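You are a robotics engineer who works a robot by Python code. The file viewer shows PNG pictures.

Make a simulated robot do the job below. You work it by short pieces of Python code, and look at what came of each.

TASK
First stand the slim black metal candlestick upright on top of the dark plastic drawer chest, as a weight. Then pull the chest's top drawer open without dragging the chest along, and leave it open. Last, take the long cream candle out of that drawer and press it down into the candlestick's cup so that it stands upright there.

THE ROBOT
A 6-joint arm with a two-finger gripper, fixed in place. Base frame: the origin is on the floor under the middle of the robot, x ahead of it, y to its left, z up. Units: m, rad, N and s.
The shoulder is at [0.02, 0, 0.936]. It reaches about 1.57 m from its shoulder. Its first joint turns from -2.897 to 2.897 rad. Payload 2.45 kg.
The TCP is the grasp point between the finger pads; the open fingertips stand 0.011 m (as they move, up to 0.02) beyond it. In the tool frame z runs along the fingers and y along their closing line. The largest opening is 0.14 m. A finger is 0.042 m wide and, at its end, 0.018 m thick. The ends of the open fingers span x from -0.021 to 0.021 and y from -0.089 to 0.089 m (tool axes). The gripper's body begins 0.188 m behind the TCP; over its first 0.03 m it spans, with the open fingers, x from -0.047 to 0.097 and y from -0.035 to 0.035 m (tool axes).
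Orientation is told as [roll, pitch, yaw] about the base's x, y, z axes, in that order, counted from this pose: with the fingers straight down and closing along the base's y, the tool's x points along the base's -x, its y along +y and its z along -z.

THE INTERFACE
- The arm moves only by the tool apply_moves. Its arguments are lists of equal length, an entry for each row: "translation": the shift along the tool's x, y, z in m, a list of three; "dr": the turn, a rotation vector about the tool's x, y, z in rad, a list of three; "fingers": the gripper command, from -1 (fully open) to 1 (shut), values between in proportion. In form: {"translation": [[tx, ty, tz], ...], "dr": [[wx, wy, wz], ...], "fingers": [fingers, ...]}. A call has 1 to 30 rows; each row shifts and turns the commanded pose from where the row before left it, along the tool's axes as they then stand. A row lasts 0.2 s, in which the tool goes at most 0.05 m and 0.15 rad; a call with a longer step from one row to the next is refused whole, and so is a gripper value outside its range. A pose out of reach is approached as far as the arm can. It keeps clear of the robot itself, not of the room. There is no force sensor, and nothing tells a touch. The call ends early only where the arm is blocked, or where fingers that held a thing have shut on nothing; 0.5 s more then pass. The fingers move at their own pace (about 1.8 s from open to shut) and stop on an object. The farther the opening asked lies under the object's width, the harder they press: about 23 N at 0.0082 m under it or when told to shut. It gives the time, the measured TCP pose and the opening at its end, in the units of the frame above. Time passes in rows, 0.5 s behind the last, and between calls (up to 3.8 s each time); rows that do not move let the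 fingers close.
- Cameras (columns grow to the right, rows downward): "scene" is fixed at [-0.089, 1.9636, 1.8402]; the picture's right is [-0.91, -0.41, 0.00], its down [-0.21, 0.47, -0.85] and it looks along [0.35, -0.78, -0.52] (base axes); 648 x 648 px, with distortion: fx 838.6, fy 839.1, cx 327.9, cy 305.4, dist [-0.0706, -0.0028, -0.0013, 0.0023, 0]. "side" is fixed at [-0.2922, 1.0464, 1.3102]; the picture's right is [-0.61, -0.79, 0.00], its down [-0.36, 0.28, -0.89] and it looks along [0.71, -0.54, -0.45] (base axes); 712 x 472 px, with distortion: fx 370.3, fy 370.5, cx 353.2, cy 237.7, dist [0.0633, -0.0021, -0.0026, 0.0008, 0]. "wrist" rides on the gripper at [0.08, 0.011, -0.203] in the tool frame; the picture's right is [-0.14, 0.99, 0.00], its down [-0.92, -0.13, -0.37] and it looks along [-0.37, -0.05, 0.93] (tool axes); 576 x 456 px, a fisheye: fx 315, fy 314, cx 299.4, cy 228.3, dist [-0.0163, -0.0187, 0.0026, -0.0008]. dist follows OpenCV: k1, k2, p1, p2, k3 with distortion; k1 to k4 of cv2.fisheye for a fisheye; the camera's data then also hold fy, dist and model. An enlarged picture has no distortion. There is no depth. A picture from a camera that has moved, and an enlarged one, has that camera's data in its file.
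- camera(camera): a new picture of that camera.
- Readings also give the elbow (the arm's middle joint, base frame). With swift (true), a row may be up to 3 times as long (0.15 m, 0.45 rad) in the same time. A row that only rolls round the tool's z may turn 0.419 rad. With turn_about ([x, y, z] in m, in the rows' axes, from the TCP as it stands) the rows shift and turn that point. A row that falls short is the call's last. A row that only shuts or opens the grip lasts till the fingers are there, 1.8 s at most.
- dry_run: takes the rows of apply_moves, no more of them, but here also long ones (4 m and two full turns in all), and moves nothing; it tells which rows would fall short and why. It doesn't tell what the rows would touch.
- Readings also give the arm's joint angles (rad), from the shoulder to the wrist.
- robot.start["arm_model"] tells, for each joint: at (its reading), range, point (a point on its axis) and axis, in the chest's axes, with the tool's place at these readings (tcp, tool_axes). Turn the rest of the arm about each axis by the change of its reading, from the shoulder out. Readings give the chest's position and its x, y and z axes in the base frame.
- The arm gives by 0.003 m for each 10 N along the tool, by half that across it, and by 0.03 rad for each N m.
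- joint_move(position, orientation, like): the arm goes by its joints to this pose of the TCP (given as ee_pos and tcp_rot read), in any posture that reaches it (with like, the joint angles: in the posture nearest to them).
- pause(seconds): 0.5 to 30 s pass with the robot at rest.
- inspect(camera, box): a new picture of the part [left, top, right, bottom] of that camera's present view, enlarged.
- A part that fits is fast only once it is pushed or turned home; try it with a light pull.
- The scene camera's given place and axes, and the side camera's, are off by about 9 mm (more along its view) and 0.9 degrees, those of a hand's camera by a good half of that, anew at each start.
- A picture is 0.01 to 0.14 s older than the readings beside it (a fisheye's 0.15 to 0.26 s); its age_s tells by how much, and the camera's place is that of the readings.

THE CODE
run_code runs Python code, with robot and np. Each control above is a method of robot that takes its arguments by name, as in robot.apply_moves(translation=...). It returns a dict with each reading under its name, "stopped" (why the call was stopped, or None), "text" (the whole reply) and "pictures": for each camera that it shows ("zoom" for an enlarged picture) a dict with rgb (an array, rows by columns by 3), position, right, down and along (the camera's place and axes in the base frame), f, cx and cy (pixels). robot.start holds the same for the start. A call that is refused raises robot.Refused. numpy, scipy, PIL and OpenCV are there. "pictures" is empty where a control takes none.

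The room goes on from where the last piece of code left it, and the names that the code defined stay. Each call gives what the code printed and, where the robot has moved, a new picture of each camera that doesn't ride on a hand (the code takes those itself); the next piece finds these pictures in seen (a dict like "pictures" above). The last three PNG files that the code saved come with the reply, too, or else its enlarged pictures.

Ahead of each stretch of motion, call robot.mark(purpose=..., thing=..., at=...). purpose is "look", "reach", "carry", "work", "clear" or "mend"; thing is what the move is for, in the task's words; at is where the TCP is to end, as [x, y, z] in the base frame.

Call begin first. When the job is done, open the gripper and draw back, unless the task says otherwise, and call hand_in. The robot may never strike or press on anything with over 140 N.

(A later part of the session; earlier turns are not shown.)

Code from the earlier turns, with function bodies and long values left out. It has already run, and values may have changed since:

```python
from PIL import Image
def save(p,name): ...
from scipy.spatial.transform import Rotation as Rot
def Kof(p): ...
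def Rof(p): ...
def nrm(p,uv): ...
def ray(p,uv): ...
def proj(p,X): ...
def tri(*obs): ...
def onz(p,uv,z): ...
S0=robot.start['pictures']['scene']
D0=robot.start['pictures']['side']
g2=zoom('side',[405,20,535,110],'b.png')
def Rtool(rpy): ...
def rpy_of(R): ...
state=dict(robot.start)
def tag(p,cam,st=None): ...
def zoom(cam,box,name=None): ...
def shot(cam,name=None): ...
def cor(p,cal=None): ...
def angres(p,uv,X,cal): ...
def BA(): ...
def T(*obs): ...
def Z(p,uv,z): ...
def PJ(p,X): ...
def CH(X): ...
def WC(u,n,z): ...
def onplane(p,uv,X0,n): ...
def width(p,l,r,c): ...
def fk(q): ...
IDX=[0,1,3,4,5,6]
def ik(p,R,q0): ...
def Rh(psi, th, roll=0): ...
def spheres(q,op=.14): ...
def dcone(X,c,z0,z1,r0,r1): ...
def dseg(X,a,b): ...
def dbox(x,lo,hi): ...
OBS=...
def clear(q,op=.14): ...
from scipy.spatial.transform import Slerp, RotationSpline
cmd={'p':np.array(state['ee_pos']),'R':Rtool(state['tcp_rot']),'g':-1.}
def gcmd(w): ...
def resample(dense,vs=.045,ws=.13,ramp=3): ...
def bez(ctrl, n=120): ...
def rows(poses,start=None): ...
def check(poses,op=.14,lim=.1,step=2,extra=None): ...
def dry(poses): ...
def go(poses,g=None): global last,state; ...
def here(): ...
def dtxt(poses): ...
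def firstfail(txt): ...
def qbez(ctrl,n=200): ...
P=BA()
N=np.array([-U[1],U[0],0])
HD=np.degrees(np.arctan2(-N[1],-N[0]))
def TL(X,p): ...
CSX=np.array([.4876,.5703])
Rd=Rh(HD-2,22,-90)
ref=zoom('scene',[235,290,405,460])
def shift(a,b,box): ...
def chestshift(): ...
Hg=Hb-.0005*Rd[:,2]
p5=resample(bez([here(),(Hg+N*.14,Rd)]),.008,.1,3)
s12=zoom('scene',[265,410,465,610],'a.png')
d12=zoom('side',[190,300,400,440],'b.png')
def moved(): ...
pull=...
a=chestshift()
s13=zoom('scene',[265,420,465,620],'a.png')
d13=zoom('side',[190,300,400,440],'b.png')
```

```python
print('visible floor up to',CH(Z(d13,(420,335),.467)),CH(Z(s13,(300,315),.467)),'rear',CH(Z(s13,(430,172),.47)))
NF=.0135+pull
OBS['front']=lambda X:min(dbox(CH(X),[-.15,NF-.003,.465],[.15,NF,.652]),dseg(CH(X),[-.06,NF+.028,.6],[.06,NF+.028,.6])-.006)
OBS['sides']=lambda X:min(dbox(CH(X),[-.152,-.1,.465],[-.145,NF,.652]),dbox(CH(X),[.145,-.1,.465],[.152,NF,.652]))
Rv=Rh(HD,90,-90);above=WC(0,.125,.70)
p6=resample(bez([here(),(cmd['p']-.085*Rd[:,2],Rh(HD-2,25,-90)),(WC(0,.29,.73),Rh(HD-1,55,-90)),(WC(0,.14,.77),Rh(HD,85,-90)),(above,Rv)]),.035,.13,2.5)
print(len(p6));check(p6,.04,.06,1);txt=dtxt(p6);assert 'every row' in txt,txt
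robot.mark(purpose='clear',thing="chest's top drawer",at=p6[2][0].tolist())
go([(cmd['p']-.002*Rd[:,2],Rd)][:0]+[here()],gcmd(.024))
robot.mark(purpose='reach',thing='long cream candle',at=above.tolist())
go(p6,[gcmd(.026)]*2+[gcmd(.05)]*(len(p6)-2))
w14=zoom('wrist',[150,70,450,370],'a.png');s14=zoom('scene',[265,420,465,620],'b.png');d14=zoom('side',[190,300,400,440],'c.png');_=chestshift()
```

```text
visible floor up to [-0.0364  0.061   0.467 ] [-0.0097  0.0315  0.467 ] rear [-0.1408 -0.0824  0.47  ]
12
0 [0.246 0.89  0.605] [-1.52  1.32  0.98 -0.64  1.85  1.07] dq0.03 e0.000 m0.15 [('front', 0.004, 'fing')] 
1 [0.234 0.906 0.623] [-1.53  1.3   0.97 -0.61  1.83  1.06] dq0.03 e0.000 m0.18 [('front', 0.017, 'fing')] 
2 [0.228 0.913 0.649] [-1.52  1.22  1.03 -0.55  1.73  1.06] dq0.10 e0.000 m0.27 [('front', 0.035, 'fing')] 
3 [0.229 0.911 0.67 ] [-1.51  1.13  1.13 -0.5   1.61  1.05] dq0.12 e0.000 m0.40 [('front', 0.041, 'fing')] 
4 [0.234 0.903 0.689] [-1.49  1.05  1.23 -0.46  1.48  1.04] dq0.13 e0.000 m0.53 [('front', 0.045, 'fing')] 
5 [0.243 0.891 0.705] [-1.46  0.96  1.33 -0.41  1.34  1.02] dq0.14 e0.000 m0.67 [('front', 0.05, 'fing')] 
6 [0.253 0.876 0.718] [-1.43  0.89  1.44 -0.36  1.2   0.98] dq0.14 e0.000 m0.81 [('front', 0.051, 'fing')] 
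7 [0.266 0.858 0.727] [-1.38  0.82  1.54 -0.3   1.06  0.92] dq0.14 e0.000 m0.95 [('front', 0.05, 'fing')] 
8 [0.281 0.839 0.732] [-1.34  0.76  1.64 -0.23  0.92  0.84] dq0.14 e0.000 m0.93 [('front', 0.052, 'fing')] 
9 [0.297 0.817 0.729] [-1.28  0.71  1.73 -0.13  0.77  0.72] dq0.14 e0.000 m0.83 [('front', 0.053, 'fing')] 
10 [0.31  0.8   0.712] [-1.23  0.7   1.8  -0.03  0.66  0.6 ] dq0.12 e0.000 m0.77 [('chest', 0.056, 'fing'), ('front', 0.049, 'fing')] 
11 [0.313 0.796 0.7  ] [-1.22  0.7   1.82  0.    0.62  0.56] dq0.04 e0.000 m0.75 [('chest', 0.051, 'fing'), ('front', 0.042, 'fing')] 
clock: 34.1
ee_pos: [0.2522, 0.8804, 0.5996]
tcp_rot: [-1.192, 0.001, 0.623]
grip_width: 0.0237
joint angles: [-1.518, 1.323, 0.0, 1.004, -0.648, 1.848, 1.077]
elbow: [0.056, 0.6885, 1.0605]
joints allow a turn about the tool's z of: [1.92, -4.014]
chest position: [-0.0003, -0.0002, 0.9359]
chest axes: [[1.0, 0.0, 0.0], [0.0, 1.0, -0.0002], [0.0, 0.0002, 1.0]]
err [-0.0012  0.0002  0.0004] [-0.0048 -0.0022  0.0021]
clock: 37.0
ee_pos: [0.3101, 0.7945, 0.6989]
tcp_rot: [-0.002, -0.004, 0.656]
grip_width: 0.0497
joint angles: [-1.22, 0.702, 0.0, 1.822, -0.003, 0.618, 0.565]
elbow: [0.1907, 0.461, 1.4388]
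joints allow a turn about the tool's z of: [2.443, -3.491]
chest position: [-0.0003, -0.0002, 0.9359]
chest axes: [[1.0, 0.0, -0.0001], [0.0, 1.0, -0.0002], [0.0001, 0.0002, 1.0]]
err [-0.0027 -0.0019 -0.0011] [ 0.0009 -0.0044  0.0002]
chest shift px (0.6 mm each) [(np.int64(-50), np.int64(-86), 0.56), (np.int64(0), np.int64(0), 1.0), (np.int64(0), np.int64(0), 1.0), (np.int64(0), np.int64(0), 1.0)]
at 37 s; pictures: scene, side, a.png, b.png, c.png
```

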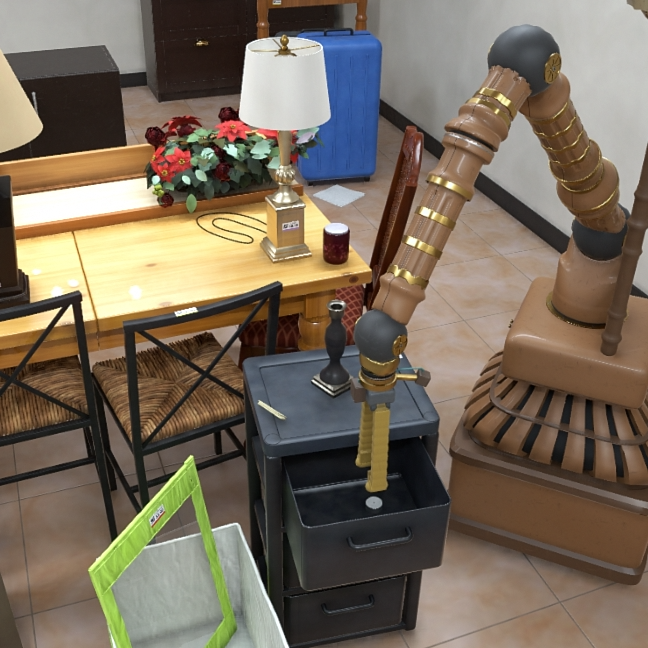

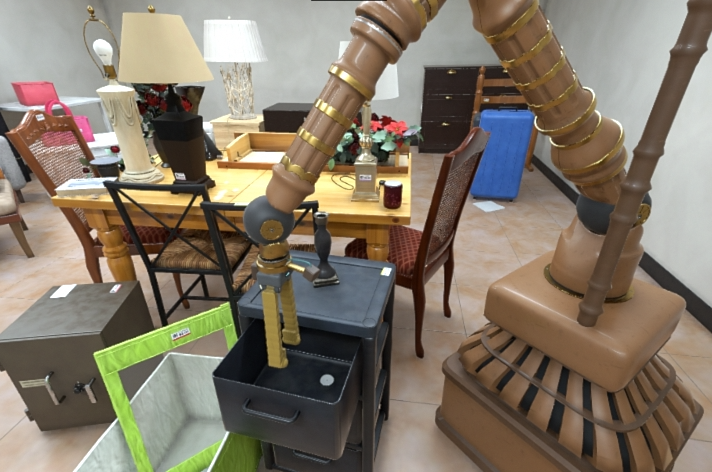

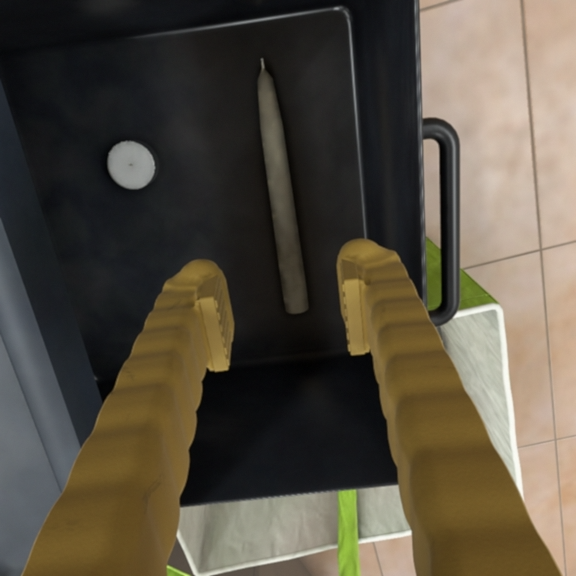

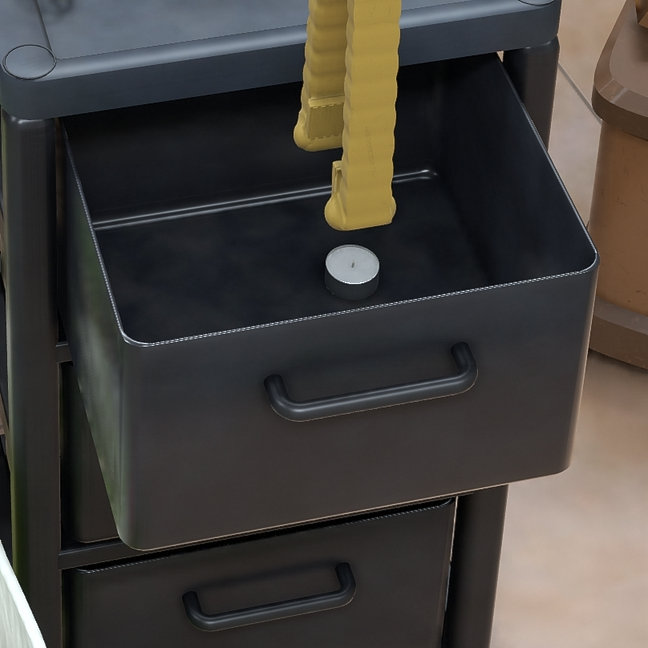

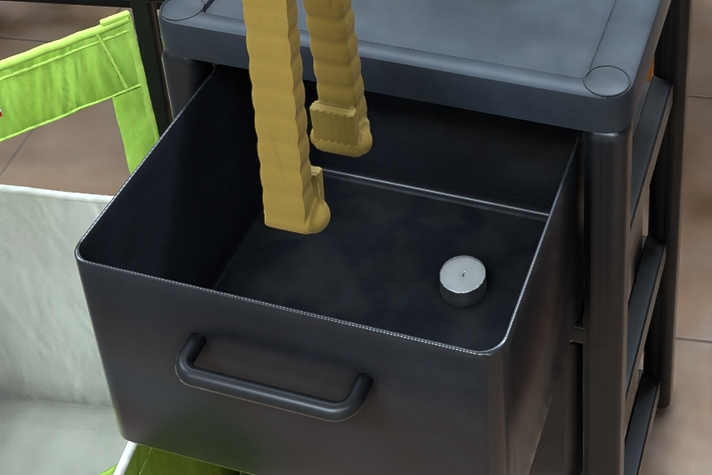

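```python
def bright(p,name,g=.6):
    Image.fromarray((255*(np.asarray(p['rgb'])/255.)**g).astype(np.uint8)).save(name)
tea=T((w14,(131,164.5)),(s14,(353,264)),(d14,(463,272.5)));print(CH(tea[0]),tea[1])
w15=zoom('wrist',[220,85,385,250]);bright(w15,'a.png')
d15=zoom('side',[296,360,356,400]);bright(d15,'b.png')
s15=zoom('scene',[350,480,398,528]);bright(s15,'c.png')
```

```text
[-0.0548  0.0061  0.4819] [0.0006 0.0005 0.0007]
at 37 s; pictures: a.png, b.png, c.png
```

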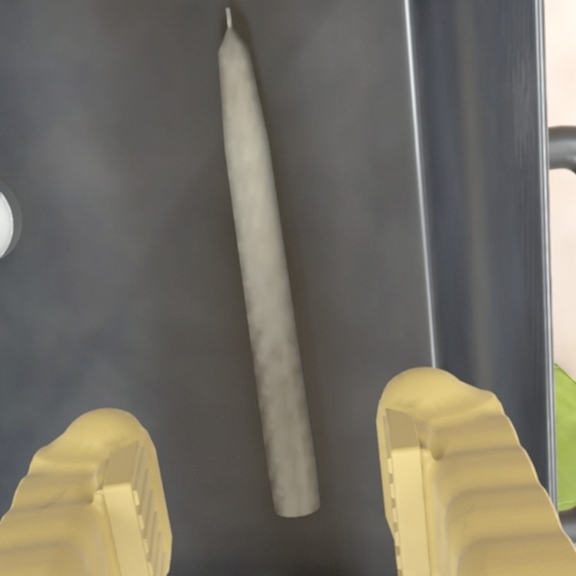

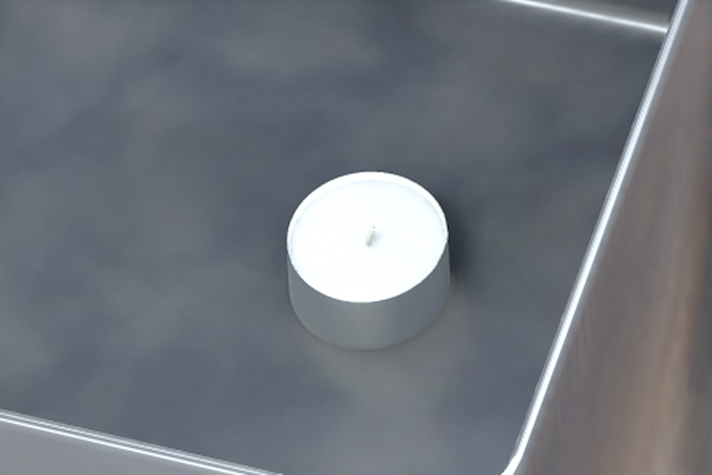

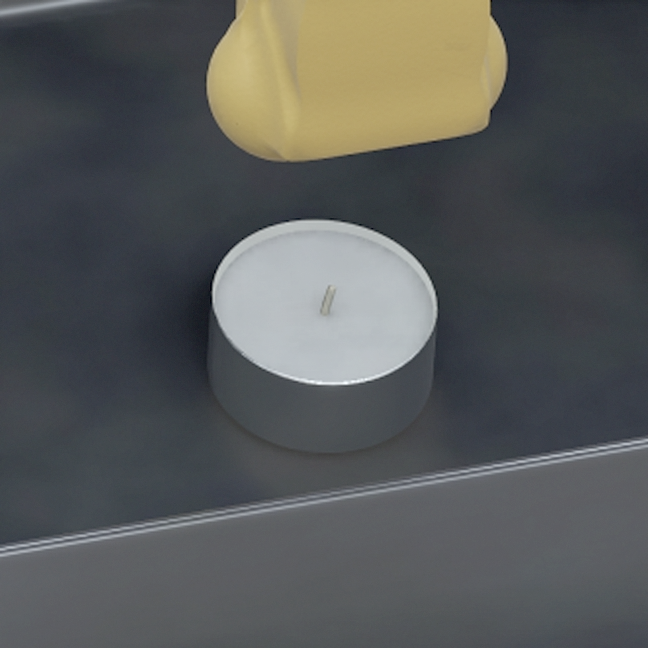

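```python
c=T((s15,(325,302)),(d15,(367.5,237)),(w14,(131,164.5)))[0];print(CH(c))
for p,a,b in((s15,(325,384),(322,452)),(d15,(363,302),(366,349))):
    X=Z(p,a,c[2]);n=X-np.array(p['position']);n[2]=0;print('floor',onplane(p,b,X,n)[2])
img=np.asarray(w15['rgb']).astype(float).mean(2)
ZC=.4765;ax=[]
for v in list(range(40,515,25))+[505]:
    u0=int(229+(v-20)*(297-229)/490);row=img[v-2:v+3,u0-45:u0+45].mean(0);g=np.gradient(row);l=g[:45].argmax()+u0-45;r=g[45:].argmin()+u0
    th=np.median(row[:10])+8;ii=np.where(row>th)[0];l,r=ii[0]+u0-45,ii[-1]+u0-45
    a=Z(w15,(l-.5,v),ZC);b=Z(w15,(r+.5,v),ZC);ax.append(CH((a+b)/2));print(v,l,r,ax[-1],round(abs(CH(a)[1]-CH(b)[1]),4))
print('butt',CH(Z(w15,(297,510),ZC)),'tip',CH(Z(w15,(229.5,28),ZC)),'wick',CH(Z(w15,(228,8),ZC)))
ax=np.array(ax);fit=np.polyfit(ax[:,0],ax[:,1],1);print(fit)
print('front wall bottom',CH(Z(w15,(410,30),.47)),CH(Z(w15,(433,350),.47)),'rim',CH(Z(w15,(545,30),.652)),CH(Z(w15,(552,350),.652)))
cu1=zoom('scene',[317,292,357,332],'a.png');cu2=zoom('side',[290,200,350,240],'b.png')
for psi in(-55,-40,-20,0,10,20,30,40):
    R=Rh(psi,0,180)
    for q0 in([-1.2,.7,0,1.8,-1.,1.7,-.4],):
        q,e,m=ik(np.array([*CSX,1.0]),R,q0);q2,e2,m2=ik(np.array([*CSX,1.05]),R,q0);print(psi,q,round(e,3),round(m,2),q2[1])
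```

```text
[-0.0546  0.0059  0.4809]
floor 0.46516921846369796
floor 0.4653747577588927
40 223 239 [-0.1073  0.1218  0.4765] 0.0065
65 219 250 [-0.0984  0.1219  0.4765] 0.0123
90 221 256 [-0.0893  0.1221  0.4765] 0.014
115 222 261 [-0.0801  0.122   0.4765] 0.0157
140 224 267 [-0.0707  0.1223  0.4765] 0.0174
165 227 271 [-0.0611  0.1224  0.4765] 0.018
190 230 275 [-0.0514  0.1225  0.4765] 0.0185
215 233 278 [-0.0416  0.1223  0.4765] 0.0187
240 237 282 [-0.0314  0.1226  0.4765] 0.0189
265 240 286 [-0.0212  0.1227  0.4765] 0.0195
290 243 289 [-0.0107  0.1226  0.4765] 0.0197
315 247 293 [-0.      0.1229  0.4765] 0.0199
340 250 296 [0.0108 0.1228 0.4765] 0.02
365 254 300 [0.0219 0.1231 0.4765] 0.0202
390 258 304 [0.0332 0.1234 0.4765] 0.0204
415 262 307 [0.0448 0.1235 0.4765] 0.0202
440 264 311 [0.0565 0.1234 0.4765] 0.0213
465 268 315 [0.0685 0.1237 0.4765] 0.0215
490 272 317 [0.0807 0.1236 0.4765] 0.0208
505 274 319 [0.0882 0.1236 0.4765] 0.021
butt [0.0907 0.1235 0.4765] tip [-0.1115  0.1218  0.4765] wick [-0.1183  0.1223  0.4765]
[0.0096 0.1229]
front wall bottom [-0.1022  0.1914  0.47  ] [0.0256 0.1916 0.47  ] rim [-0.0903  0.1977  0.652 ] [-0.017   0.1976  0.652 ]
-55 [-1.2417  0.7539  0.      1.7507 -1.0398  1.9293 -0.5388] 0.0 0.08 0.7020464390020339
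-40 [-1.2913  0.6889  0.      1.9093 -1.2068  1.7826 -0.5046] 0.0 0.22 0.6319712986679389
-20 [-1.3296  0.6035  0.      2.1278 -1.4717  1.6138 -0.4084] 0.0 0.39 0.5371670291070612
0 [-1.317   0.5283  0.      2.3392 -1.8153  1.5027 -0.266 ] 0.0 0.23 0.44868528187042744
10 [-1.2823  0.4978  0.      2.4355 -2.025   1.4782 -0.1871] 0.0 0.13 0.41009286060669375
20 [-1.2228  0.474   0.      2.5203 -2.2624  1.4763 -0.1136] 0.0 0.05 0.3774047245585315
30 [-1.1357  0.4575  0.      2.5882 -2.5272  1.4922 -0.0555] 0.0 -0.02 0.35233588376914227
40 [-1.0226  0.4482  0.      2.6334 -2.8164  1.5138 -0.0194] 0.0 -0.07 0.33637728851779586
at 37 s; pictures: a.png, b.png
```

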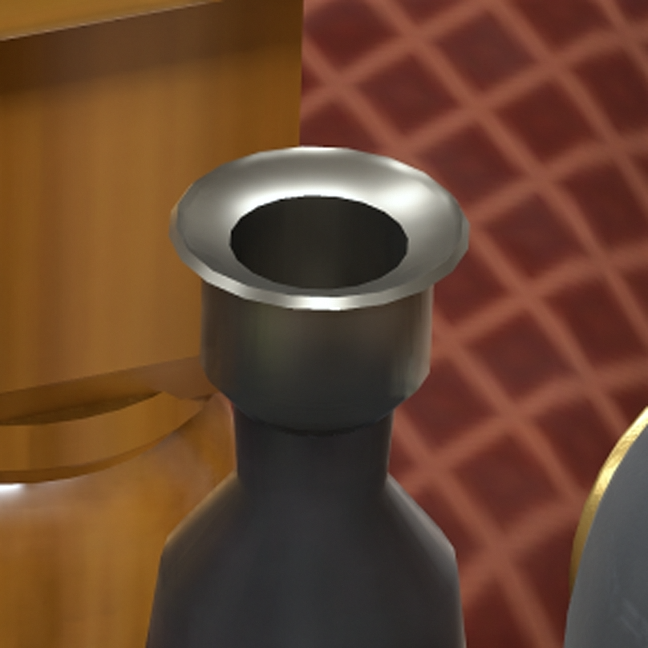

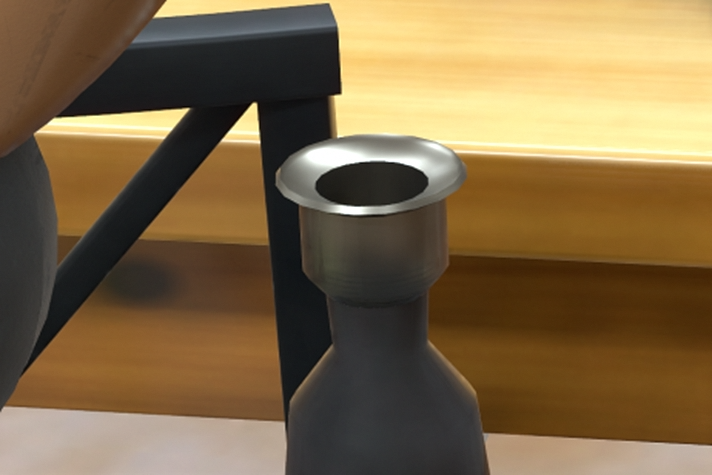

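```python
yt=g2['Rt'][:,1]
print('open pad',[TL(onplane(g2,uv,g2['tcp']-yt*y,yt),g2) for uv,y in[((525,206),.062),((525,308),.072),((540,352),.081)]])
yt=s15['Rt'][:,1];print('tip',[TL(onplane(s15,uv,s15['tcp']+yt*.04,yt),s15) for uv in[(295,161),(485,128)]])
cmd['p']=cmd['p']+[-.0019,-.0008,0]
Rc=Rh(HD+.5,90,-90);Gc=WC(.02,.1231,.486)
p7=resample(bez([here(),(Gc+[0,0,.13],Rc),(Gc+[0,0,.03],Rc)]),.035,.1,2.5);check(p7,.05,.06,2);txt=dtxt(p7);assert 'every row' in txt,txt
robot.mark(purpose='reach',thing='long cream candle',at=Gc.tolist())
go(p7,gcmd(.045))
w16=zoom('wrist',[150,40,450,340]);bright(w16,'a.png')
print(PJ(w16,[WC(.0907,.1235,ZC),WC(-.1115,.1218,ZC),WC(-.1183,.1223,ZC),w16['tcp']]))
```

```text
open pad [array([ 0.0031, -0.062 , -0.0281]), array([ 0.0017, -0.072 , -0.0008]), array([ 0.0031, -0.081 ,  0.0117])]
tip [array([-0.0099,  0.04  ,  0.0211]), array([0.0191, 0.04  , 0.0205])]
0 [0.314 0.797 0.687] [-1.22  0.72  1.82  0.    0.61  0.56] dq0.02 e0.000 m0.75 [('chest', 0.046, 'fing'), ('front', 0.029, 'fing')] 
2 [0.324 0.803 0.626] [-1.21  0.8   1.8   0.    0.54  0.55] dq0.04 e0.000 m0.76 [('chest', 0.045, 'fing'), ('front', 0.017, 'fing')] 
4 [0.329 0.807 0.557] [-1.2   0.88  1.79  0.    0.47  0.54] dq0.04 e0.000 m0.78 [('chest', 0.044, 'fing'), ('front', 0.017, 'fing')] 
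6 [0.33  0.807 0.516] [-1.2   0.93  1.78  0.    0.43  0.54] dq0.02 e0.000 m0.79 [('chest', 0.044, 'fing'), ('front', 0.017, 'fing')] 
clock: 38.8
ee_pos: [0.3302, 0.8078, 0.5157]
tcp_rot: [-0.005, 0.003, 0.666]
grip_width: 0.0451
joint angles: [-1.204, 0.932, 0.0, 1.773, -0.002, 0.438, 0.541]
elbow: [0.233, 0.5526, 1.3146]
joints allow a turn about the tool's z of: [2.443, -3.491]
chest position: [-0.0003, -0.0002, 0.9359]
chest axes: [[1.0, 0.0, -0.0001], [0.0, 1.0, -0.0002], [0.0001, 0.0002, 1.0]]
err [ 0.0004  0.0007 -0.0003] [-0.0058 -0.0007  0.0015]
[[300.0483 459.1341]
 [244.1843  57.1952]
 [242.8751  38.2259]
 [285.2641 374.8872]]
at 39 s; pictures: scene, side, a.png
```

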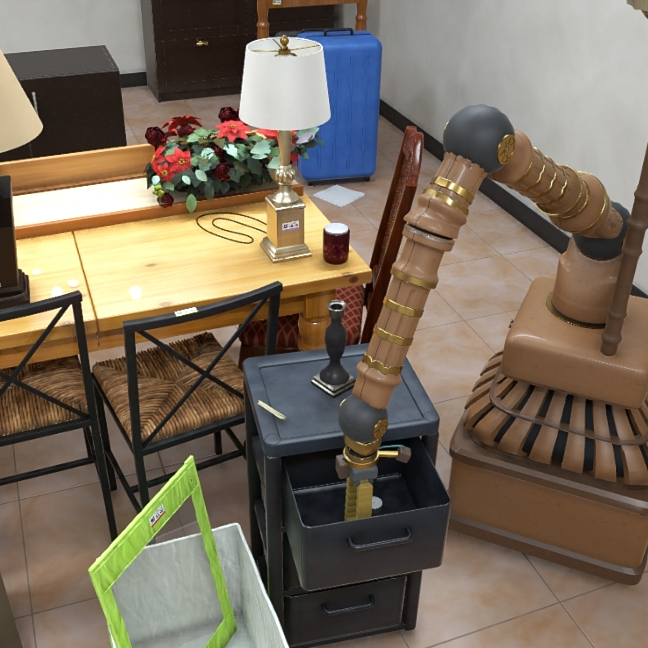

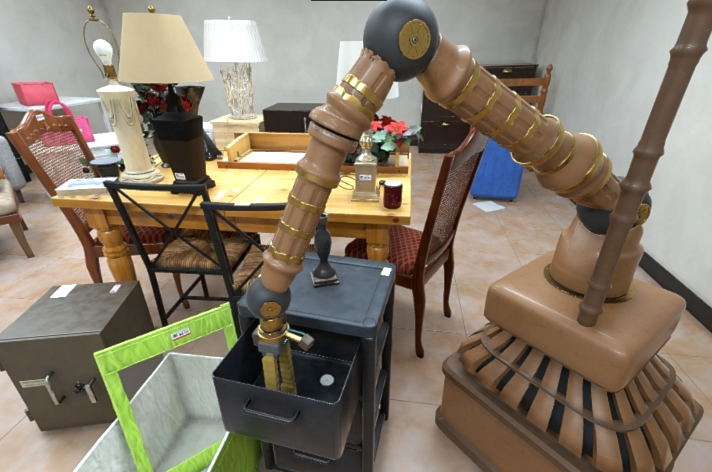

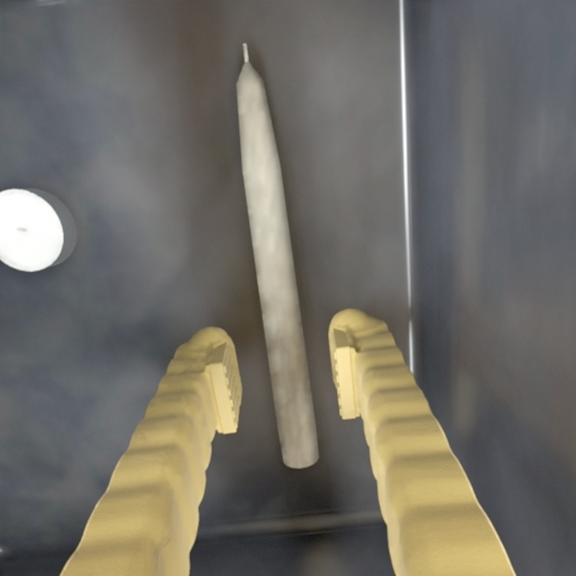

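```python
print(CH(T((w15,(297,510)),(w16,(300.5,461)))[0]),CH(Z(w16,(300.5,461),.476)),CH(Z(w16,(247,62),.476)),CH(T((w16,(22,229.5)),(w14,(131,164.5)))[0]))
Gc=WC(.02,.1233,.4855)
robot.mark(purpose='reach',thing='long cream candle',at=Gc.tolist())
go([(Gc+[0,0,z],Rc) for z in(.022,.012,.005,.0015,0,0)],[gcmd(.04)]*5+[1])
w17=zoom('wrist',[130,20,470,360]);bright(w17,'a.png');w18=zoom('wrist',[250,180,350,280]);bright(w18,'b.png');_=chestshift()
```

```text
[0.0883 0.1238 0.4823] [0.0923 0.1236 0.476 ] [-0.1097  0.1227  0.476 ] [-0.0548  0.0045  0.4776]
clock: 40.8
ee_pos: [0.3319, 0.8076, 0.4857]
tcp_rot: [-0.005, 0.003, 0.666]
grip_width: 0.0203
joint angles: [-1.203, 0.97, 0.0, 1.765, -0.002, 0.412, 0.538]
elbow: [0.2403, 0.5632, 1.295]
joints allow a turn about the tool's z of: [2.443, -3.491]
chest position: [-0.0003, -0.0002, 0.9359]
chest axes: [[1.0, 0.0, -0.0001], [0.0, 1.0, -0.0002], [0.0001, 0.0002, 1.0]]
err [0.0022 0.0004 0.0002] [-0.0058 -0.0007  0.0015]
chest shift px (0.6 mm each) [(np.int64(-130), np.int64(107), 0.53), (np.int64(0), np.int64(0), 1.0), (np.int64(0), np.int64(0), 1.0), (np.int64(0), np.int64(0), 1.0)]
at 41 s; pictures: scene, side, a.png, b.png
```

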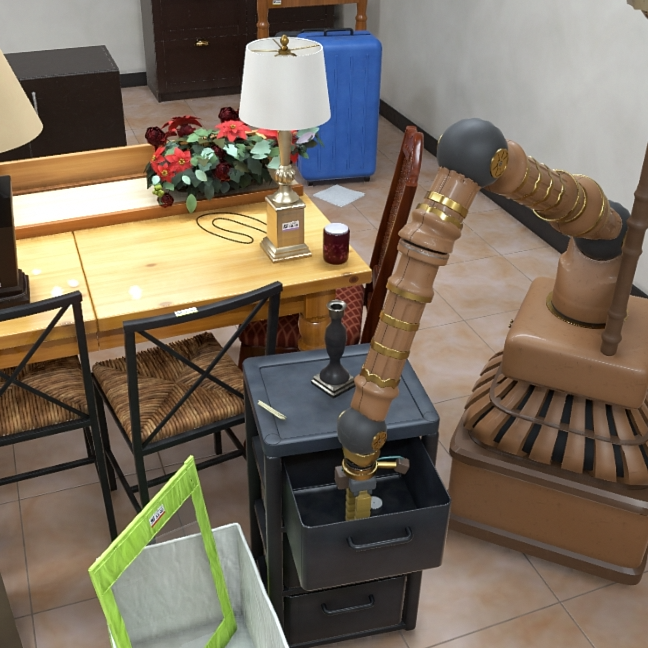

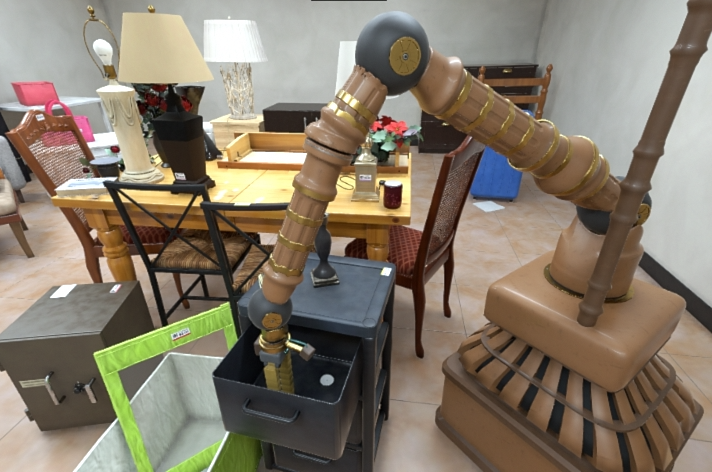

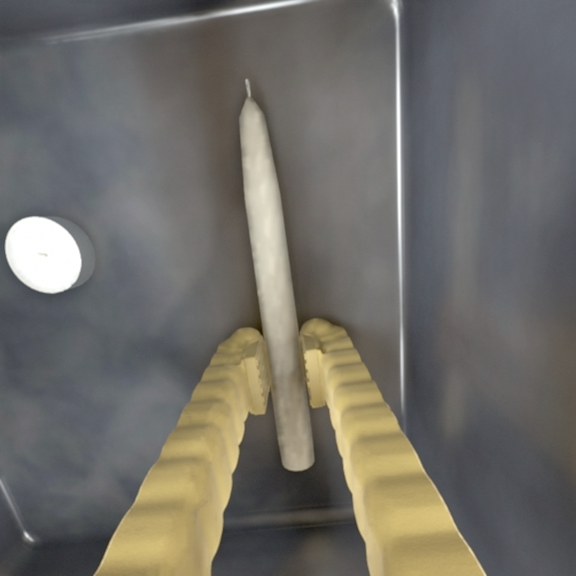

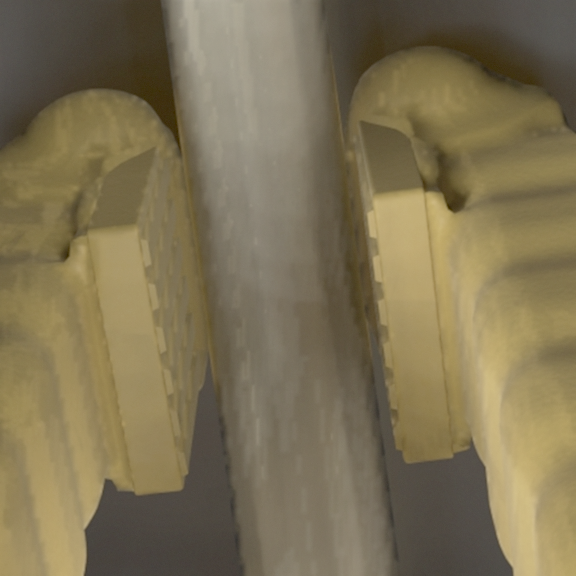

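```python
rim=T((cu1,(319.5,226)),(cu2,(371.5,173.5)));hole=T((cu1,(319.5,242)),(cu2,(372,184)));print(rim,hole)
CUP=rim[0]
def occl(q,X):
    S=spheres(q,.02);return [min((round(dseg(c,cam,X)-r,3),n) for c,r,n in S if n!='fing') for cam in(S0['position'],D0['position'])]
for psi in(-55,-50,-45,-40,-30,-20,-10,0):
    R=Rh(psi,0,180);q,e,m=ik(CUP+[0,0,.085]-.01*R[:,2],R,[-1.2,.7,0,1.8,-1.,1.7,-.4]);print(psi,q[IDX].round(2),round(m,2),occl(q,CUP),occl(q,CUP+[0,0,.2]))
```

```text
(array([0.4876, 0.571 , 0.9083]), array([0.0001, 0.0001])) (array([0.4875, 0.5711, 0.9057]), array([0., 0.]))
-55 [-1.25  0.77  1.74 -1.03  1.93 -0.54] 0.07 [(np.float64(0.015), 'body'), (np.float64(0.03), 'fore')] [(np.float64(0.109), 'cam'), (np.float64(-0.035), 'fore')]
-50 [-1.27  0.75  1.79 -1.08  1.88 -0.53] 0.12 [(np.float64(0.028), 'body'), (np.float64(0.008), 'fore')] [(np.float64(0.116), 'cam'), (np.float64(-0.04), 'fore')]
-45 [-1.29  0.72  1.84 -1.14  1.83 -0.52] 0.17 [(np.float64(0.043), 'body'), (np.float64(-0.011), 'fore')] [(np.float64(0.123), 'cam'), (np.float64(-0.022), 'fore')]
-40 [-1.3   0.7   1.9  -1.2   1.79 -0.5 ] 0.22 [(np.float64(0.058), 'body'), (np.float64(-0.036), 'fore')] [(np.float64(0.132), 'cam'), (np.float64(-0.003), 'fore')]
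-30 [-1.33  0.66  2.01 -1.32  1.7  -0.46] 0.31 [(np.float64(0.087), 'body'), (np.float64(-0.036), 'body')] [(np.float64(0.149), 'cam'), (np.float64(0.035), 'fore')]
-20 [-1.34  0.61  2.13 -1.46  1.62 -0.4 ] 0.39 [(np.float64(0.114), 'body'), (np.float64(-0.004), 'body')] [(np.float64(0.165), 'cam'), (np.float64(0.069), 'cam')]
-10 [-1.35  0.57  2.24 -1.62  1.55 -0.33] 0.33 [(np.float64(0.138), 'body'), (np.float64(0.032), 'body')] [(np.float64(0.179), 'cam'), (np.float64(0.091), 'cam')]
0 [-1.33  0.54  2.34 -1.8   1.51 -0.25] 0.22 [(np.float64(0.157), 'body'), (np.float64(0.067), 'body')] [(np.float64(0.189), 'cam'), (np.float64(0.116), 'cam')]
at 41 s; pictures: none, as the robot has not moved
```

```python
Ri=Rh(-8,0,180);BUTT=np.array([-.072,0,.0095])
hover=CUP+[0,0,.02]-Ri@BUTT;print(hover)
q0=np.array(state['joint angles']);qh,e,m=ik(hover,Ri,[-1.35,.57,0,2.24,-1.62,1.55,-.33])
top=Gc+[0,0,.17];qa,_,_=ik(top,Rc,q0);qb,_,_=ik(top+[0,0,.13],Rc,qa)
qc,e,m=ik(hover+[-.07,.09,.035],Rh(-22,4,180),qh);print(qa,qb,qc,qh)
dense=bez([here(),(top,Rc)],30)[:-1]+qbez([qa,qb,qc,qh],150)
p8=resample(dense,.04,.135,3);p8[-1]=(hover,Ri)
cand=[([x,0,.0095],.0105) for x in np.linspace(-.0615,.13,12)]
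print(len(p8));check(p8,.02,.07,1,cand);dry(p8)
```

```text
[0.4782 0.5723 1.0003]
[-1.2043  0.767   0.      1.7879  0.0001  0.5867  0.5396] [-1.2043  0.6323  0.      1.7529  0.0001  0.7565  0.5396] [-1.4529  0.605   0.      1.9371 -1.3108  1.6614 -0.5786] [-1.3451  0.5559  0.      2.2571 -1.6522  1.543  -0.3277]
27
0 [0.33  0.807 0.498] [-1.2   0.95  1.77  0.    0.42  0.54] dq0.02 e0.000 m0.79 [('chest', 0.052, 'body'), ('front', 0.027, 'fing')] [('front', 0.062), ('sides', 0.025)]
1 [0.33  0.807 0.524] [-1.2   0.92  1.78  0.    0.44  0.54] dq0.03 e0.000 m0.79 [('chest', 0.053, 'fing'), ('front', 0.028, 'fing')] [('front', 0.062), ('sides', 0.025)]
2 [0.33  0.807 0.563] [-1.2   0.87  1.79  0.    0.48  0.54] dq0.05 e0.000 m0.78 [('chest', 0.055, 'fing'), ('front', 0.03, 'fing')] [('front', 0.062), ('sides', 0.025)]
3 [0.33  0.807 0.601] [-1.2   0.83  1.79  0.    0.52  0.54] dq0.05 e0.000 m0.78 [('chest', 0.056, 'fing'), ('front', 0.03, 'fing')] [('front', 0.062), ('sides', 0.025)]
4 [0.33  0.807 0.64 ] [-1.2   0.78  1.79  0.    0.57  0.54] dq0.04 e0.000 m0.78 [('chest', 0.058, 'fing'), ('front', 0.032, 'fing')] [('front', 0.062), ('sides', 0.025)]
5 [0.329 0.804 0.678] [-1.21  0.74  1.78 -0.02  0.63  0.53] dq0.06 e0.000 m0.78 [('chest', 0.057, 'fing'), ('front', 0.04, 'fing')] [('front', 0.064), ('sides', 0.026)]
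6 [0.326 0.785 0.703] [-1.22  0.71  1.79 -0.08  0.7   0.47] dq0.08 e0.000 m0.78 [('chest', 0.045, 'fing'), ('front', 0.063, 'fing')] [('chest', 0.055), ('sides', 0.039)]
7 [0.325 0.765 0.717] [-1.23  0.7   1.79 -0.14  0.77  0.42] dq0.06 e0.000 m0.77 [('chest', 0.032, 'fing')] [('chest', 0.027), ('sides', 0.056)]
8 [0.326 0.745 0.729] [-1.24  0.68  1.8  -0.21  0.82  0.37] dq0.07 e0.000 m0.76 [('chest', 0.023, 'fing')] [('chest', 0.02)]
9 [0.329 0.725 0.741] [-1.25  0.67  1.81 -0.28  0.88  0.32] dq0.07 e0.000 m0.75 [('chest', 0.022, 'fing')] [('chest', 0.026)]
10 [0.335 0.706 0.752] [-1.26  0.66  1.82 -0.34  0.93  0.27] dq0.07 e0.000 m0.74 [('chest', 0.03, 'fing')] [('chest', 0.03)]
11 [0.342 0.687 0.764] [-1.27  0.66  1.83 -0.41  0.98  0.21] dq0.07 e0.000 m0.73 [('chest', 0.033, 'fing')] [('chest', 0.032)]
12 [0.35  0.67  0.778] [-1.29  0.65  1.85 -0.48  1.03  0.16] dq0.07 e0.000 m0.72 [('chest', 0.044, 'fing')] [('chest', 0.034)]
13 [0.359 0.654 0.792] [-1.3   0.64  1.86 -0.56  1.08  0.11] dq0.07 e0.000 m0.71 [('chest', 0.058, 'fing')] [('chest', 0.042)]
14 [0.37  0.64  0.808] [-1.31  0.63  1.87 -0.63  1.13  0.06] dq0.07 e0.000 m0.69 [] [('chest', 0.054)]
15 [0.381 0.627 0.824] [-1.32  0.63  1.89 -0.71  1.18  0.01] dq0.08 e0.000 m0.67 [('stick', 0.063, 'fing')] [('chest', 0.066), ('stick', 0.064)]
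16 [0.393 0.617 0.843] [-1.33  0.62  1.91 -0.78  1.23 -0.04] dq0.08 e0.000 m0.66 [('stick', 0.049, 'fing')] [('stick', 0.049)]
17 [0.404 0.608 0.862] [-1.34  0.62  1.93 -0.86  1.27 -0.09] dq0.08 e0.000 m0.64 [('stick', 0.037, 'fing')] [('stick', 0.034)]
18 [0.416 0.601 0.882] [-1.34  0.61  1.95 -0.94  1.32 -0.14] dq0.08 e0.000 m0.62 [('stick', 0.025, 'fing')] [('stick', 0.023)]
19 [0.427 0.597 0.903] [-1.35  0.61  1.97 -1.03  1.36 -0.19] dq0.08 e0.000 m0.59 [('stick', 0.016, 'fing')] [('stick', 0.017)]
20 [0.437 0.594 0.924] [-1.36  0.6   2.   -1.11  1.41 -0.24] dq0.09 e0.000 m0.57 [('stick', 0.014, 'fing')] [('stick', 0.015)]
21 [0.446 0.593 0.946] [-1.37  0.59  2.03 -1.21  1.45 -0.28] dq0.09 e0.000 m0.54 [('stick', 0.019, 'fing')] [('stick', 0.012)]
22 [0.454 0.593 0.966] [-1.37  0.59  2.06 -1.3   1.49 -0.32] dq0.10 e0.000 m0.50 [('stick', 0.034, 'fing')] [('stick', 0.01)]
23 [0.46  0.593 0.985] [-1.37  0.58  2.1  -1.4   1.52 -0.35] dq0.10 e0.000 m0.46 [('stick', 0.052, 'fing')] [('stick', 0.007)]
24 [0.467 0.59  1.   ] [-1.37  0.57  2.16 -1.51  1.55 -0.36] dq0.11 e0.000 m0.40 [('stick', 0.067, 'fing')] [('stick', 0.018)]
25 [0.473 0.582 1.004] [-1.36  0.56  2.22 -1.6   1.55 -0.35] dq0.09 e0.000 m0.35 [] [('stick', 0.022)]
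26 [0.478 0.572 1.   ] [-1.35  0.56  2.26 -1.65  1.54 -0.33] dq0.05 e0.000 m0.31 [('stick', 0.068, 'fing')] [('stick', 0.018)]
every row is in reach
at 41 s; pictures: scene, side
```

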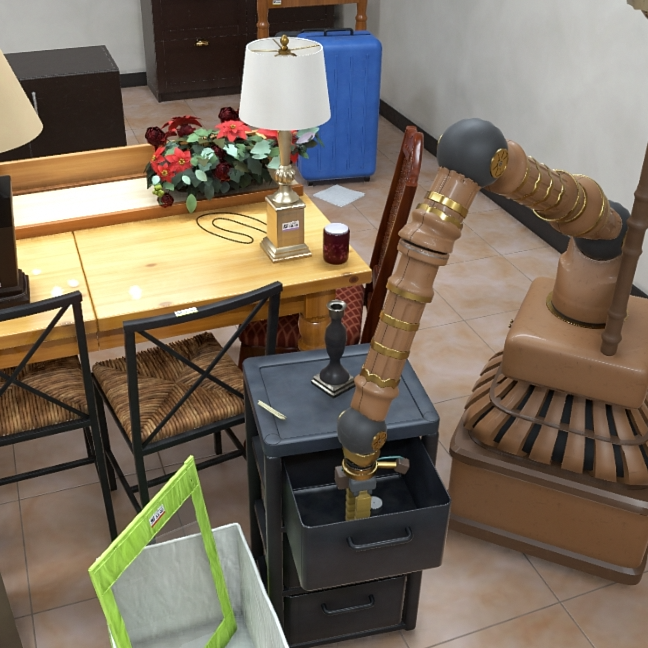

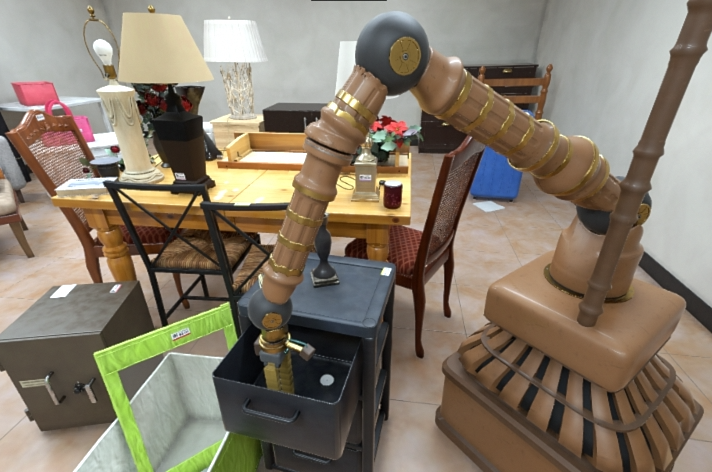

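```python
def mid(A,B,t): return Slerp([0,1],Rot.from_matrix([A,B]))(t).as_matrix()
dense=bez([here(),(top,Rc)],30)[:-1]+bez([(top,Rc),(top+[0,0,.16],Rc),(hover+[-.125,.15,-.02],mid(Rc,Ri,.6)),(hover+[-.025,.025,.055],mid(Rc,Ri,.97)),(hover,Ri)],150)
p8=resample(dense,.04,.135,3);p8[-1]=(hover,Ri)
print(len(p8));check(p8,.02,.07,1,cand);dry(p8)
```

```text
27
0 [0.33  0.807 0.499] [-1.2   0.95  1.77  0.    0.42  0.54] dq0.02 e0.000 m0.79 [('chest', 0.052, 'body'), ('front', 0.027, 'fing')] [('front', 0.062), ('sides', 0.025)]
1 [0.33  0.807 0.525] [-1.2   0.92  1.78  0.    0.44  0.54] dq0.03 e0.000 m0.79 [('chest', 0.053, 'fing'), ('front', 0.028, 'fing')] [('front', 0.062), ('sides', 0.025)]
2 [0.33  0.807 0.564] [-1.2   0.87  1.79  0.    0.48  0.54] dq0.05 e0.000 m0.78 [('chest', 0.055, 'fing'), ('front', 0.03, 'fing')] [('front', 0.062), ('sides', 0.025)]
3 [0.33  0.807 0.603] [-1.2   0.83  1.79  0.    0.53  0.54] dq0.05 e0.000 m0.78 [('chest', 0.056, 'fing'), ('front', 0.031, 'fing')] [('front', 0.062), ('sides', 0.025)]
4 [0.33  0.807 0.643] [-1.2   0.78  1.79  0.    0.57  0.54] dq0.05 e0.000 m0.78 [('chest', 0.058, 'fing'), ('front', 0.032, 'fing')] [('front', 0.062), ('sides', 0.025)]
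5 [0.33  0.806 0.682] [-1.21  0.74  1.78 -0.01  0.63  0.54] dq0.06 e0.000 m0.79 [('chest', 0.058, 'fing'), ('front', 0.041, 'fing')] [('front', 0.065), ('sides', 0.03)]
6 [0.331 0.802 0.721] [-1.21  0.71  1.75 -0.06  0.74  0.53] dq0.11 e0.000 m0.82 [('chest', 0.056, 'fing'), ('front', 0.068, 'fing')] [('sides', 0.061)]
7 [0.334 0.795 0.759] [-1.23  0.69  1.7  -0.13  0.87  0.51] dq0.14 e0.000 m0.86 [('chest', 0.067, 'fing')] []
8 [0.338 0.786 0.79 ] [-1.25  0.68  1.66 -0.19  1.    0.47] dq0.13 e0.000 m0.91 [] []
9 [0.342 0.777 0.815] [-1.26  0.68  1.62 -0.26  1.11  0.42] dq0.11 e0.000 m0.89 [] []
10 [0.346 0.768 0.838] [-1.28  0.68  1.59 -0.32  1.21  0.37] dq0.10 e0.000 m0.79 [] []
11 [0.351 0.758 0.859] [-1.3   0.69  1.58 -0.39  1.3   0.31] dq0.09 e0.000 m0.71 [] []
12 [0.356 0.748 0.878] [-1.32  0.69  1.57 -0.46  1.37  0.25] dq0.07 e0.000 m0.64 [] []
13 [0.361 0.738 0.896] [-1.34  0.69  1.57 -0.53  1.43  0.18] dq0.07 e0.000 m0.57 [] []
14 [0.367 0.728 0.912] [-1.35  0.68  1.58 -0.6   1.48  0.12] dq0.07 e0.000 m0.53 [] []
15 [0.374 0.717 0.928] [-1.37  0.68  1.61 -0.68  1.52  0.06] dq0.08 e0.000 m0.49 [] []
16 [0.381 0.705 0.943] [-1.38  0.67  1.64 -0.76  1.55 -0.01] dq0.08 e0.000 m0.46 [] []
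17 [0.388 0.693 0.956] [-1.39  0.66  1.68 -0.85  1.57 -0.07] dq0.08 e0.000 m0.44 [] []
18 [0.396 0.681 0.969] [-1.4   0.65  1.73 -0.93  1.58 -0.12] dq0.09 e0.000 m0.43 [] []
19 [0.404 0.669 0.981] [-1.41  0.63  1.79 -1.02  1.58 -0.17] dq0.09 e0.000 m0.43 [] []
20 [0.413 0.655 0.992] [-1.41  0.62  1.86 -1.11  1.58 -0.22] dq0.09 e0.000 m0.43 [] []
21 [0.423 0.641 1.001] [-1.42  0.6   1.93 -1.21  1.58 -0.26] dq0.10 e0.000 m0.43 [] []
22 [0.434 0.627 1.009] [-1.41  0.58  2.01 -1.31  1.57 -0.3 ] dq0.10 e0.000 m0.44 [] [('stick', 0.06)]
23 [0.446 0.611 1.015] [-1.4   0.56  2.09 -1.41  1.56 -0.33] dq0.11 e0.000 m0.45 [] [('stick', 0.045)]
24 [0.46  0.593 1.016] [-1.38  0.55  2.17 -1.53  1.55 -0.35] dq0.12 e0.000 m0.39 [] [('stick', 0.034)]
25 [0.472 0.579 1.01 ] [-1.36  0.55  2.23 -1.62  1.54 -0.34] dq0.09 e0.000 m0.33 [] [('stick', 0.027)]
26 [0.478 0.572 1.   ] [-1.35  0.56  2.26 -1.65  1.54 -0.33] dq0.03 e0.000 m0.31 [('stick', 0.068, 'fing')] [('stick', 0.018)]
every row is in reach
at 41 s; pictures: scene, side
```

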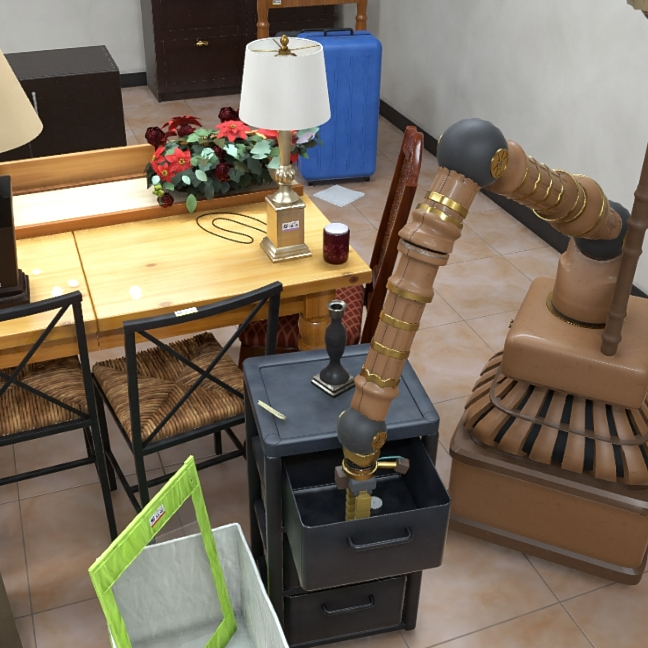

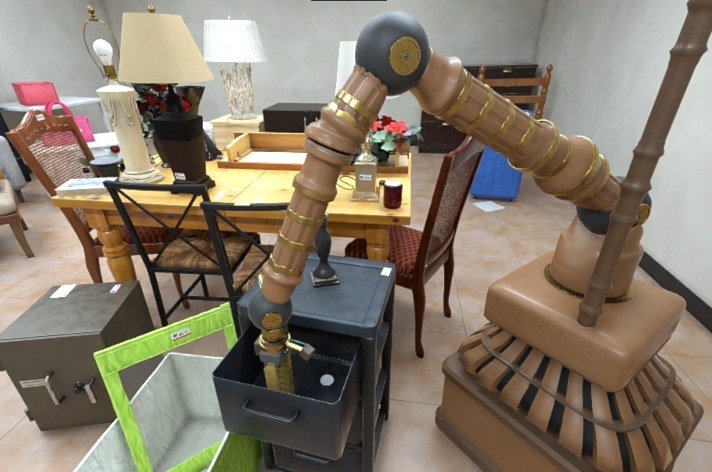

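```python
robot.mark(purpose='carry',thing='long cream candle',at=hover.tolist())
go(p8,1)
w19=zoom('wrist',[130,20,470,360],'a.png');s19=zoom('scene',[270,195,400,325],'b.png');d19=zoom('side',[240,115,405,225],'c.png')
```

```text
clock: 46.6
ee_pos: [0.4796, 0.5719, 1.0003]
tcp_rot: [-2.798, 1.566, 0.202]
grip_width: 0.0203
joint angles: [-1.346, 0.559, 0.0, 2.257, -1.651, 1.548, -0.325]
elbow: [0.1101, 0.3999, 1.5036]
joints allow a turn about the tool's z of: [3.316, -2.618]
chest position: [-0.0003, -0.0003, 0.9359]
chest axes: [[1.0, 0.0, 0.0], [0.0, 1.0, -0.0002], [0.0, 0.0002, 1.0]]
err [ 0.0014 -0.0004  0.    ] [ 0.001  -0.0047 -0.002 ]
at 47 s; pictures: scene, side, a.png, b.png, c.png
```

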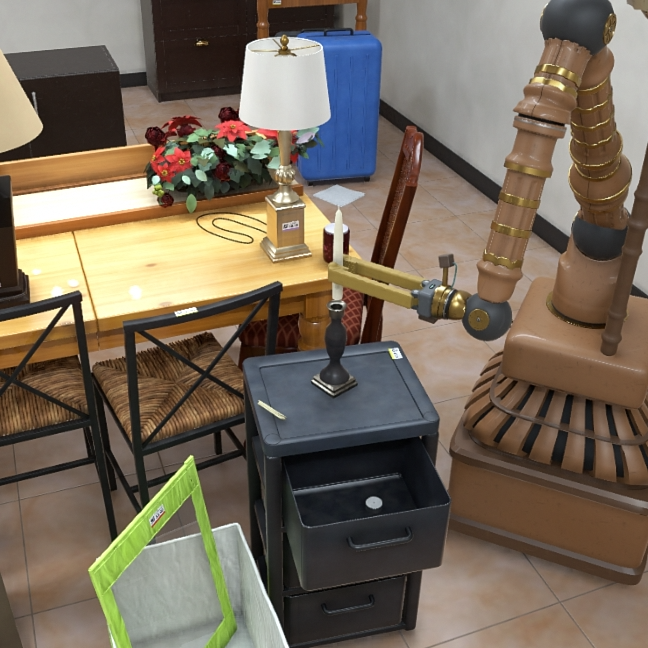

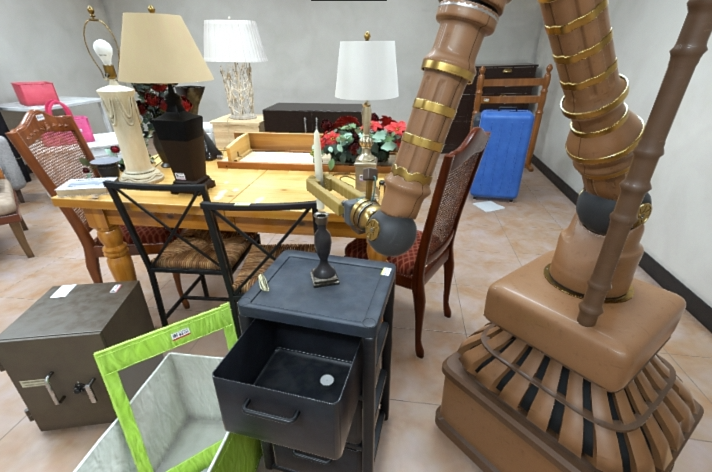

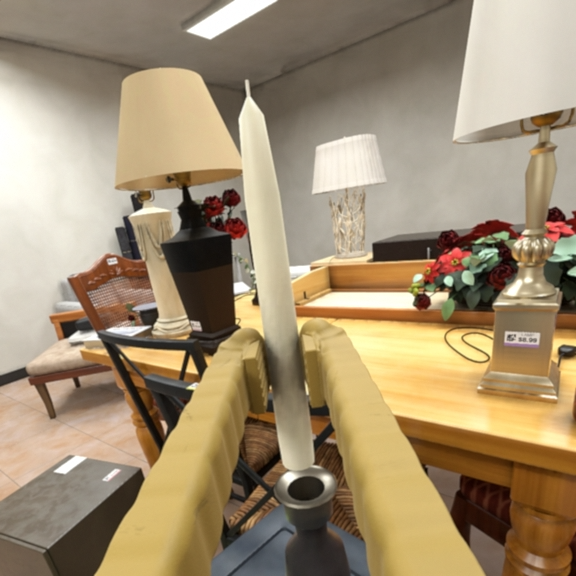

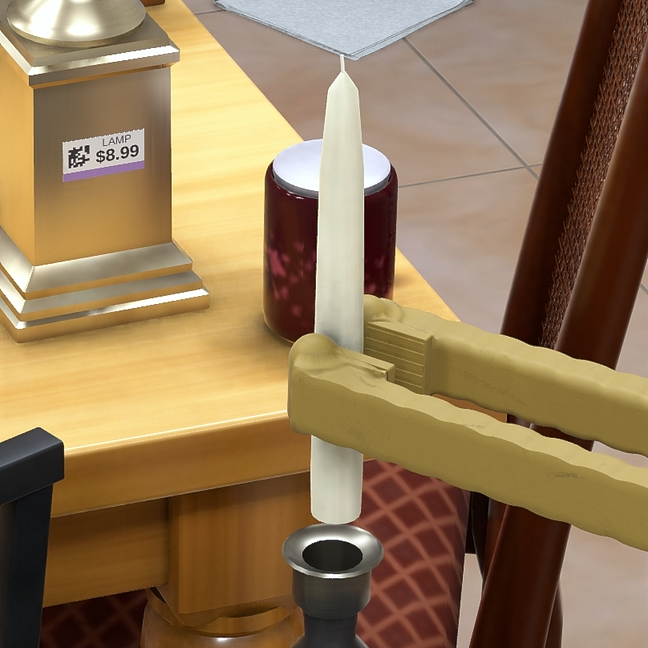

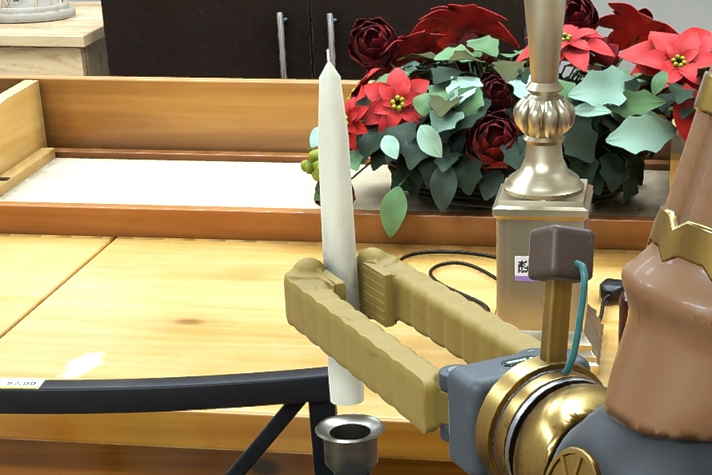

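```python
s20=zoom('scene',[317,280,357,320],'a.png');d20=zoom('side',[296,193,347,227],'b.png');w20=zoom('wrist',[275,275,345,345],'c.png')
for p in(s20,d20,w20): print(PJ(p,[CUP,CUP+[0,0,.02]]))
```

```text
[[319.4375 402.3147]
 [322.9029 284.414 ]]
[[353.16   301.1712]
 [348.1344 205.6509]]
[[300.966  377.2915]
 [280.9541 238.8078]]
at 47 s; pictures: a.png, b.png, c.png
```

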